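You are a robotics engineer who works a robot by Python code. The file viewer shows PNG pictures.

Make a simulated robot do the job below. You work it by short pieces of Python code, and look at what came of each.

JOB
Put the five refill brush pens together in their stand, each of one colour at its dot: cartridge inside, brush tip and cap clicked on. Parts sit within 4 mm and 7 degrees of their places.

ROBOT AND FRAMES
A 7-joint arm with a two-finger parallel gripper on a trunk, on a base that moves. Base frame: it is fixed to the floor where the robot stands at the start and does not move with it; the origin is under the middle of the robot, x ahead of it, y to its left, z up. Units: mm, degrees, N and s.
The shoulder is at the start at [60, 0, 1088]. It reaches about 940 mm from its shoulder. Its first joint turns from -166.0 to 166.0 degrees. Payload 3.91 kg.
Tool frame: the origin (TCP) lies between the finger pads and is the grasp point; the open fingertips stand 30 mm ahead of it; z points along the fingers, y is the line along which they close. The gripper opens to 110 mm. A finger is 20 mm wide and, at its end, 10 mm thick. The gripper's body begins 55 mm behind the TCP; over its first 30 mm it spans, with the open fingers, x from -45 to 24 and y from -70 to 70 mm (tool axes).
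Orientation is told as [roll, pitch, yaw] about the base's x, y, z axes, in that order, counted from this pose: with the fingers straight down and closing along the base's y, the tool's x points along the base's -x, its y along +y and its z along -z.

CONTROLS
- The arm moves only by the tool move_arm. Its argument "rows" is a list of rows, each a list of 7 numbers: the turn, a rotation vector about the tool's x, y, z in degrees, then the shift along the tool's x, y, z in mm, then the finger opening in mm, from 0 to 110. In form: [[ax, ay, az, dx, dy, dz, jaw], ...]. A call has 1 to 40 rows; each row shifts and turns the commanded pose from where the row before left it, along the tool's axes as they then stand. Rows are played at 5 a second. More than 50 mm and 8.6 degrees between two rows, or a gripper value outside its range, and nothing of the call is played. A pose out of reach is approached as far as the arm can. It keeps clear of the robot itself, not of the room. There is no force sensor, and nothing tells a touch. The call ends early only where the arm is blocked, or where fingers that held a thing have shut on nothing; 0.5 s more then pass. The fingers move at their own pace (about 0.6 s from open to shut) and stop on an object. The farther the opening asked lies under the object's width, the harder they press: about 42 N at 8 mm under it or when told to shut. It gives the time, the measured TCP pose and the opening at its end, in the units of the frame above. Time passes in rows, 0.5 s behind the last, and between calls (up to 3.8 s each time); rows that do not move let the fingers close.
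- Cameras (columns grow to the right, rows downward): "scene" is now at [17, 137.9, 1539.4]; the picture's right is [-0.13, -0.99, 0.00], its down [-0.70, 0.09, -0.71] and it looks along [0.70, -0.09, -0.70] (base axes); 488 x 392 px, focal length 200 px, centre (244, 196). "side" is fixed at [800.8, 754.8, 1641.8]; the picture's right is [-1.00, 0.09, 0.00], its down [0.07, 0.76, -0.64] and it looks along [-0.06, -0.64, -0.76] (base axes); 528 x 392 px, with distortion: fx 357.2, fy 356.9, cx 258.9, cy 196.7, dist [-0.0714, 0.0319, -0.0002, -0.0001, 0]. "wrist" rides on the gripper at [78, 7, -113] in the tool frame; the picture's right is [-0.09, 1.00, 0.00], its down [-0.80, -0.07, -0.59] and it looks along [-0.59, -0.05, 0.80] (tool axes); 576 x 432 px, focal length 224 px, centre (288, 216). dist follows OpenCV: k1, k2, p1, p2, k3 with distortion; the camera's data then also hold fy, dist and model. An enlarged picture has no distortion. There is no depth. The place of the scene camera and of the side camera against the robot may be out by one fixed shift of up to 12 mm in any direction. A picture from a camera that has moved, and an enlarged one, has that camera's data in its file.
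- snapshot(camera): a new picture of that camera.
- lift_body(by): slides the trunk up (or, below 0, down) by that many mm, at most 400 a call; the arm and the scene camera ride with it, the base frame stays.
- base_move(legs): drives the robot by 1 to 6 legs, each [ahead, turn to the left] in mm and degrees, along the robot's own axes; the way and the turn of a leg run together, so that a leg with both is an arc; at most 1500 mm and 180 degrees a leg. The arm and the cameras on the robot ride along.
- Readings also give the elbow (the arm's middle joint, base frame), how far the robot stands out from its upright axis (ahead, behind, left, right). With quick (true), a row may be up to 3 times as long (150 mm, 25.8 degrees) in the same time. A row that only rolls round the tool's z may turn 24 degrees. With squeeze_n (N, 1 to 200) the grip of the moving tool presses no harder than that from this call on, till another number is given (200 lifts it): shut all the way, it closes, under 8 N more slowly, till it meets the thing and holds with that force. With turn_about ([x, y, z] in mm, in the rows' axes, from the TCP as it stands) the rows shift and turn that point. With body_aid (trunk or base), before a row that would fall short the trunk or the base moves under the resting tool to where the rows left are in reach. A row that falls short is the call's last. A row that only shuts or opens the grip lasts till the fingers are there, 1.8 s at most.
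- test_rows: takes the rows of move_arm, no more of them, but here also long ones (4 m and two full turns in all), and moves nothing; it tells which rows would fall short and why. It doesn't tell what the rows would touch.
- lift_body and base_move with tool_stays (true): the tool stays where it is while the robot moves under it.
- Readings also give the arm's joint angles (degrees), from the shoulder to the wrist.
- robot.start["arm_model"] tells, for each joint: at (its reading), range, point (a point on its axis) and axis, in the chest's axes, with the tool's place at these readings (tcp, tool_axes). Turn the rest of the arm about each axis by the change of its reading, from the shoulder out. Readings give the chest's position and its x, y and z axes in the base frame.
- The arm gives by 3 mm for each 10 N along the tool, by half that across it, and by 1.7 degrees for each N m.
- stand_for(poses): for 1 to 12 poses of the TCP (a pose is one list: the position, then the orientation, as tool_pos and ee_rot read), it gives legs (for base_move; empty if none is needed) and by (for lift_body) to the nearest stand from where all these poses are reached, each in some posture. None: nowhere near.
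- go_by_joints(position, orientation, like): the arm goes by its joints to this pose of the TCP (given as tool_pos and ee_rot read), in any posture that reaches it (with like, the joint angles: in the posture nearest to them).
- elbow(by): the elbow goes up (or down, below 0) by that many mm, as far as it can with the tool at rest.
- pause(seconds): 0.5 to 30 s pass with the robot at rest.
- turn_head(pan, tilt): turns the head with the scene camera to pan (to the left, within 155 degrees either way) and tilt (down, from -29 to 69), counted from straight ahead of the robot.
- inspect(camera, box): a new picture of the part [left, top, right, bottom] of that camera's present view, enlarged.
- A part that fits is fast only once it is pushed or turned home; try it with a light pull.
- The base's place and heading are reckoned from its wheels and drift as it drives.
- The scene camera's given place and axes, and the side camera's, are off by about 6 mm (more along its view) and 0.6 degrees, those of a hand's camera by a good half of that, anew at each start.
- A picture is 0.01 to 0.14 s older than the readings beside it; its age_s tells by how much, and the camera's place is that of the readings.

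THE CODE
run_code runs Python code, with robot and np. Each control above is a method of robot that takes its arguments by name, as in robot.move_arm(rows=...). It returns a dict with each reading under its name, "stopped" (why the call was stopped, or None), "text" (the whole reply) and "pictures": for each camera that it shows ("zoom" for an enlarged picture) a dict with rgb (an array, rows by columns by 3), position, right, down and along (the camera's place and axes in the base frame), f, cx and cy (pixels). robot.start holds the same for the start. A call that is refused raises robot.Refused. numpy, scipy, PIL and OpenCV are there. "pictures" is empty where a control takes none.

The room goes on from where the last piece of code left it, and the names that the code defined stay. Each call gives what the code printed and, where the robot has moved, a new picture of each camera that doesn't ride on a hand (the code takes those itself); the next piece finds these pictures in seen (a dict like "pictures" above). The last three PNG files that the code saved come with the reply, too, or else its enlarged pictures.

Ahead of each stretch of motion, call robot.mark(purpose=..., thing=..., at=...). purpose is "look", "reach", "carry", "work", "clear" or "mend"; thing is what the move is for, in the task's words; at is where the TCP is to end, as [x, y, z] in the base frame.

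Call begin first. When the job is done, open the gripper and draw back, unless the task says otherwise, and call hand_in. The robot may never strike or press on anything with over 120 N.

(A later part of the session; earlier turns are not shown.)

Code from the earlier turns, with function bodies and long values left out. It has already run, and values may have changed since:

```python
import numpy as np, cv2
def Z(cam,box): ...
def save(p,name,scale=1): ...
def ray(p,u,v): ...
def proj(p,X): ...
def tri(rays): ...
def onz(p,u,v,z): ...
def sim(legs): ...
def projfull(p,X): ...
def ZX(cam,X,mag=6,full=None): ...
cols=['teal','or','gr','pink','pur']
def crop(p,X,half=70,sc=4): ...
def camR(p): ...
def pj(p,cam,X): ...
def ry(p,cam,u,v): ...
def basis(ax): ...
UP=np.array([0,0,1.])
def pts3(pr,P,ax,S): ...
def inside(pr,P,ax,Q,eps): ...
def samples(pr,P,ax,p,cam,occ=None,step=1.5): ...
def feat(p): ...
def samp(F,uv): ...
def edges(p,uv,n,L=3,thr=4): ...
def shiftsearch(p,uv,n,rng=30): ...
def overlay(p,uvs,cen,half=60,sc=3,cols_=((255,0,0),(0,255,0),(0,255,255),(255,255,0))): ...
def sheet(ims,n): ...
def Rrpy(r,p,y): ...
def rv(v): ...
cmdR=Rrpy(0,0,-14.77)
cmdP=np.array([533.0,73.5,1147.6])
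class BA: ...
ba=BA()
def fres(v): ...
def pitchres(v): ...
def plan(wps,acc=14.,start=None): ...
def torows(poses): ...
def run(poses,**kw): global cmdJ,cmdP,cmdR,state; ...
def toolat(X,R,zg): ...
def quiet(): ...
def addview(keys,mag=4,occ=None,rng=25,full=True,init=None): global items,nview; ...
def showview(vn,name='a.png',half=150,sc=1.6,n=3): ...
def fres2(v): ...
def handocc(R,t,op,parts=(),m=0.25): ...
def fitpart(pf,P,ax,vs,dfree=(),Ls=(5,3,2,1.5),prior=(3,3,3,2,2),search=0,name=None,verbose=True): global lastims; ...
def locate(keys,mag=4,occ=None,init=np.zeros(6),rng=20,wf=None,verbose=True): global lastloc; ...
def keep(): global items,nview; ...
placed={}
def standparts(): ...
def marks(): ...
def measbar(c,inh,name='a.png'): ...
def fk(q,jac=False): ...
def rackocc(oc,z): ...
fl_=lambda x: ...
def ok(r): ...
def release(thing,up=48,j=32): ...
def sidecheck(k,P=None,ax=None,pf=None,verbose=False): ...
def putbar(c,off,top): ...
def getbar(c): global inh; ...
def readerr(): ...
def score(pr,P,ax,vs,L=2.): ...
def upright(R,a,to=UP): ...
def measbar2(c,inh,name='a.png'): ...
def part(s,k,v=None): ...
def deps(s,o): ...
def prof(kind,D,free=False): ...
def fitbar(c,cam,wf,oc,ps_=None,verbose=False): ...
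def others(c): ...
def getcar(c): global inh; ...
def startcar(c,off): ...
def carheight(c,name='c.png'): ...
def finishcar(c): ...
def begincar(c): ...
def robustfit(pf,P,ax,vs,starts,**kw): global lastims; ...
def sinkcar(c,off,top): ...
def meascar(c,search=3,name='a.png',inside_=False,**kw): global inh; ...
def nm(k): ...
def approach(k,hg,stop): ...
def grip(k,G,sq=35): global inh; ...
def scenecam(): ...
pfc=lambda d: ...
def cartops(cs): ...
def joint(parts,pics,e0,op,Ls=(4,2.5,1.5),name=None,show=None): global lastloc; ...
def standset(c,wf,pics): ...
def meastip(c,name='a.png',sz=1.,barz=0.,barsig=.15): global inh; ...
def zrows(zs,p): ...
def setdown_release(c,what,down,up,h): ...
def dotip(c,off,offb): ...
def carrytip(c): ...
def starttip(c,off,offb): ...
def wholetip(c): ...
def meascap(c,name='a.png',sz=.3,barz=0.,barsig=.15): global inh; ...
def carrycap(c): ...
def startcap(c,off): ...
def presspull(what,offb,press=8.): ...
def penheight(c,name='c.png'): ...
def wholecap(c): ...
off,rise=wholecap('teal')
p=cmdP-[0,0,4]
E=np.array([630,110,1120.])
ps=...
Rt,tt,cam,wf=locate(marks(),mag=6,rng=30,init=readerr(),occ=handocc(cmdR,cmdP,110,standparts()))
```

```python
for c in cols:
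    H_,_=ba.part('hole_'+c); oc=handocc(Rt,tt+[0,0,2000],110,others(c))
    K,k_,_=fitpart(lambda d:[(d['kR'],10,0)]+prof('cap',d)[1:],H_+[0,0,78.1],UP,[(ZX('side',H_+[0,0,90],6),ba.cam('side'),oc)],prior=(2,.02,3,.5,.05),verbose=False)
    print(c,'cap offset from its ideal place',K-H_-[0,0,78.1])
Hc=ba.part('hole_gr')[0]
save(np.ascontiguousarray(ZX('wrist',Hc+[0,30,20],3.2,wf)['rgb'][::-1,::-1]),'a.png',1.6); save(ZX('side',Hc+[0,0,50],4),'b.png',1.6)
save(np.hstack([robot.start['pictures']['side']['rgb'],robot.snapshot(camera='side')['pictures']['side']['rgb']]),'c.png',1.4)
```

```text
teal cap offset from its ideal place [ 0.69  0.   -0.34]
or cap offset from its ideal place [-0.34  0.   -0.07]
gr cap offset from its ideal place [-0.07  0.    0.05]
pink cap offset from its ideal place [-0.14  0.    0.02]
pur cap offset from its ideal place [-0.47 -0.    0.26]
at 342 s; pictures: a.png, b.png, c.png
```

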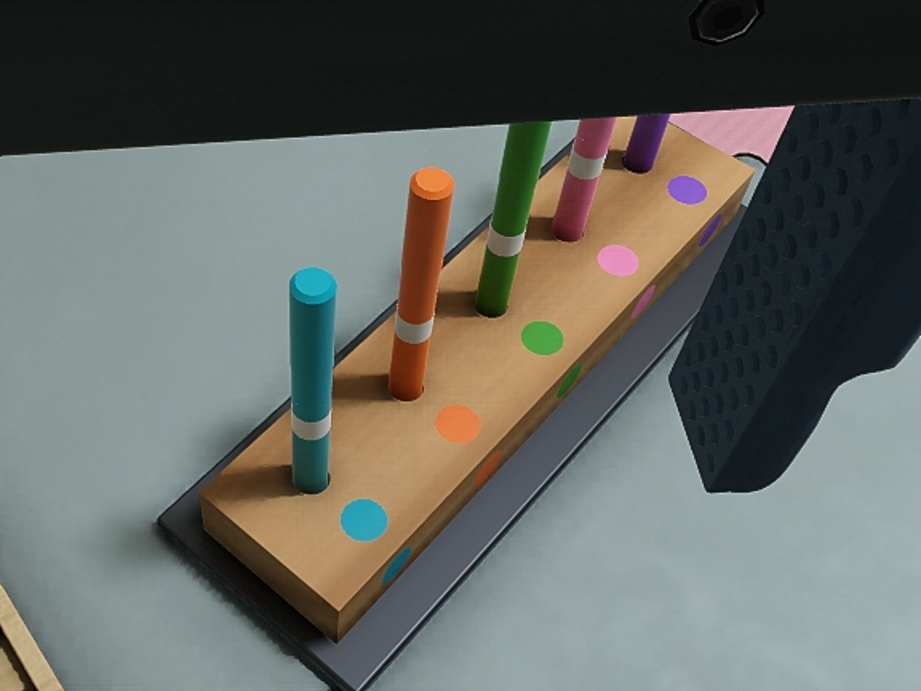

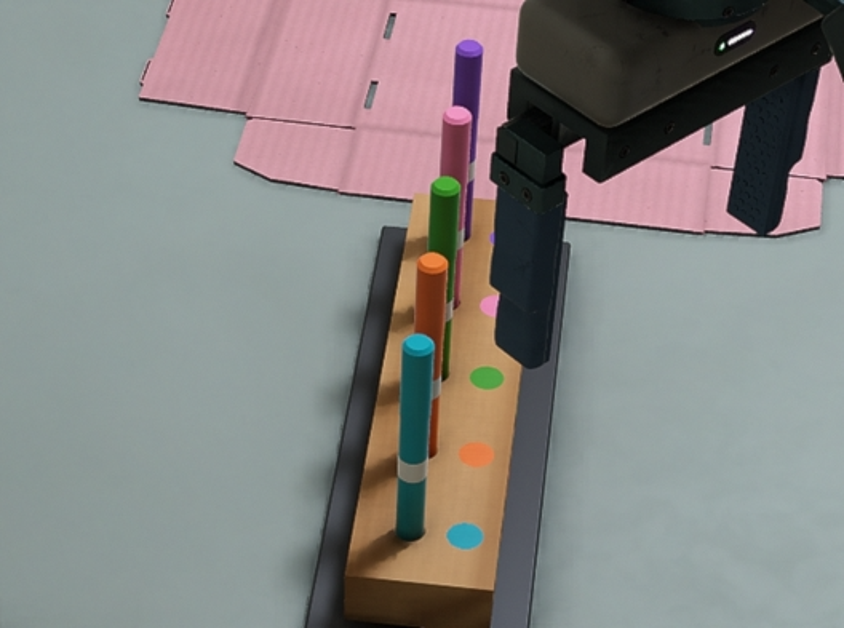

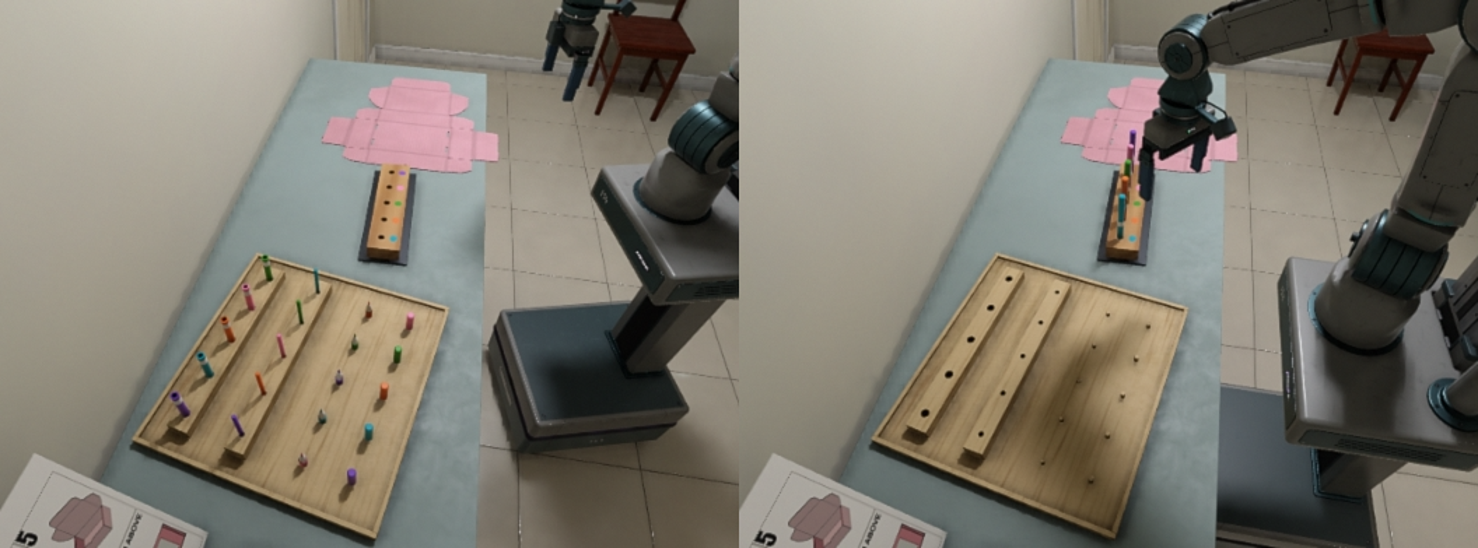

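Request:
hand_in()

```text
Handed in.
```

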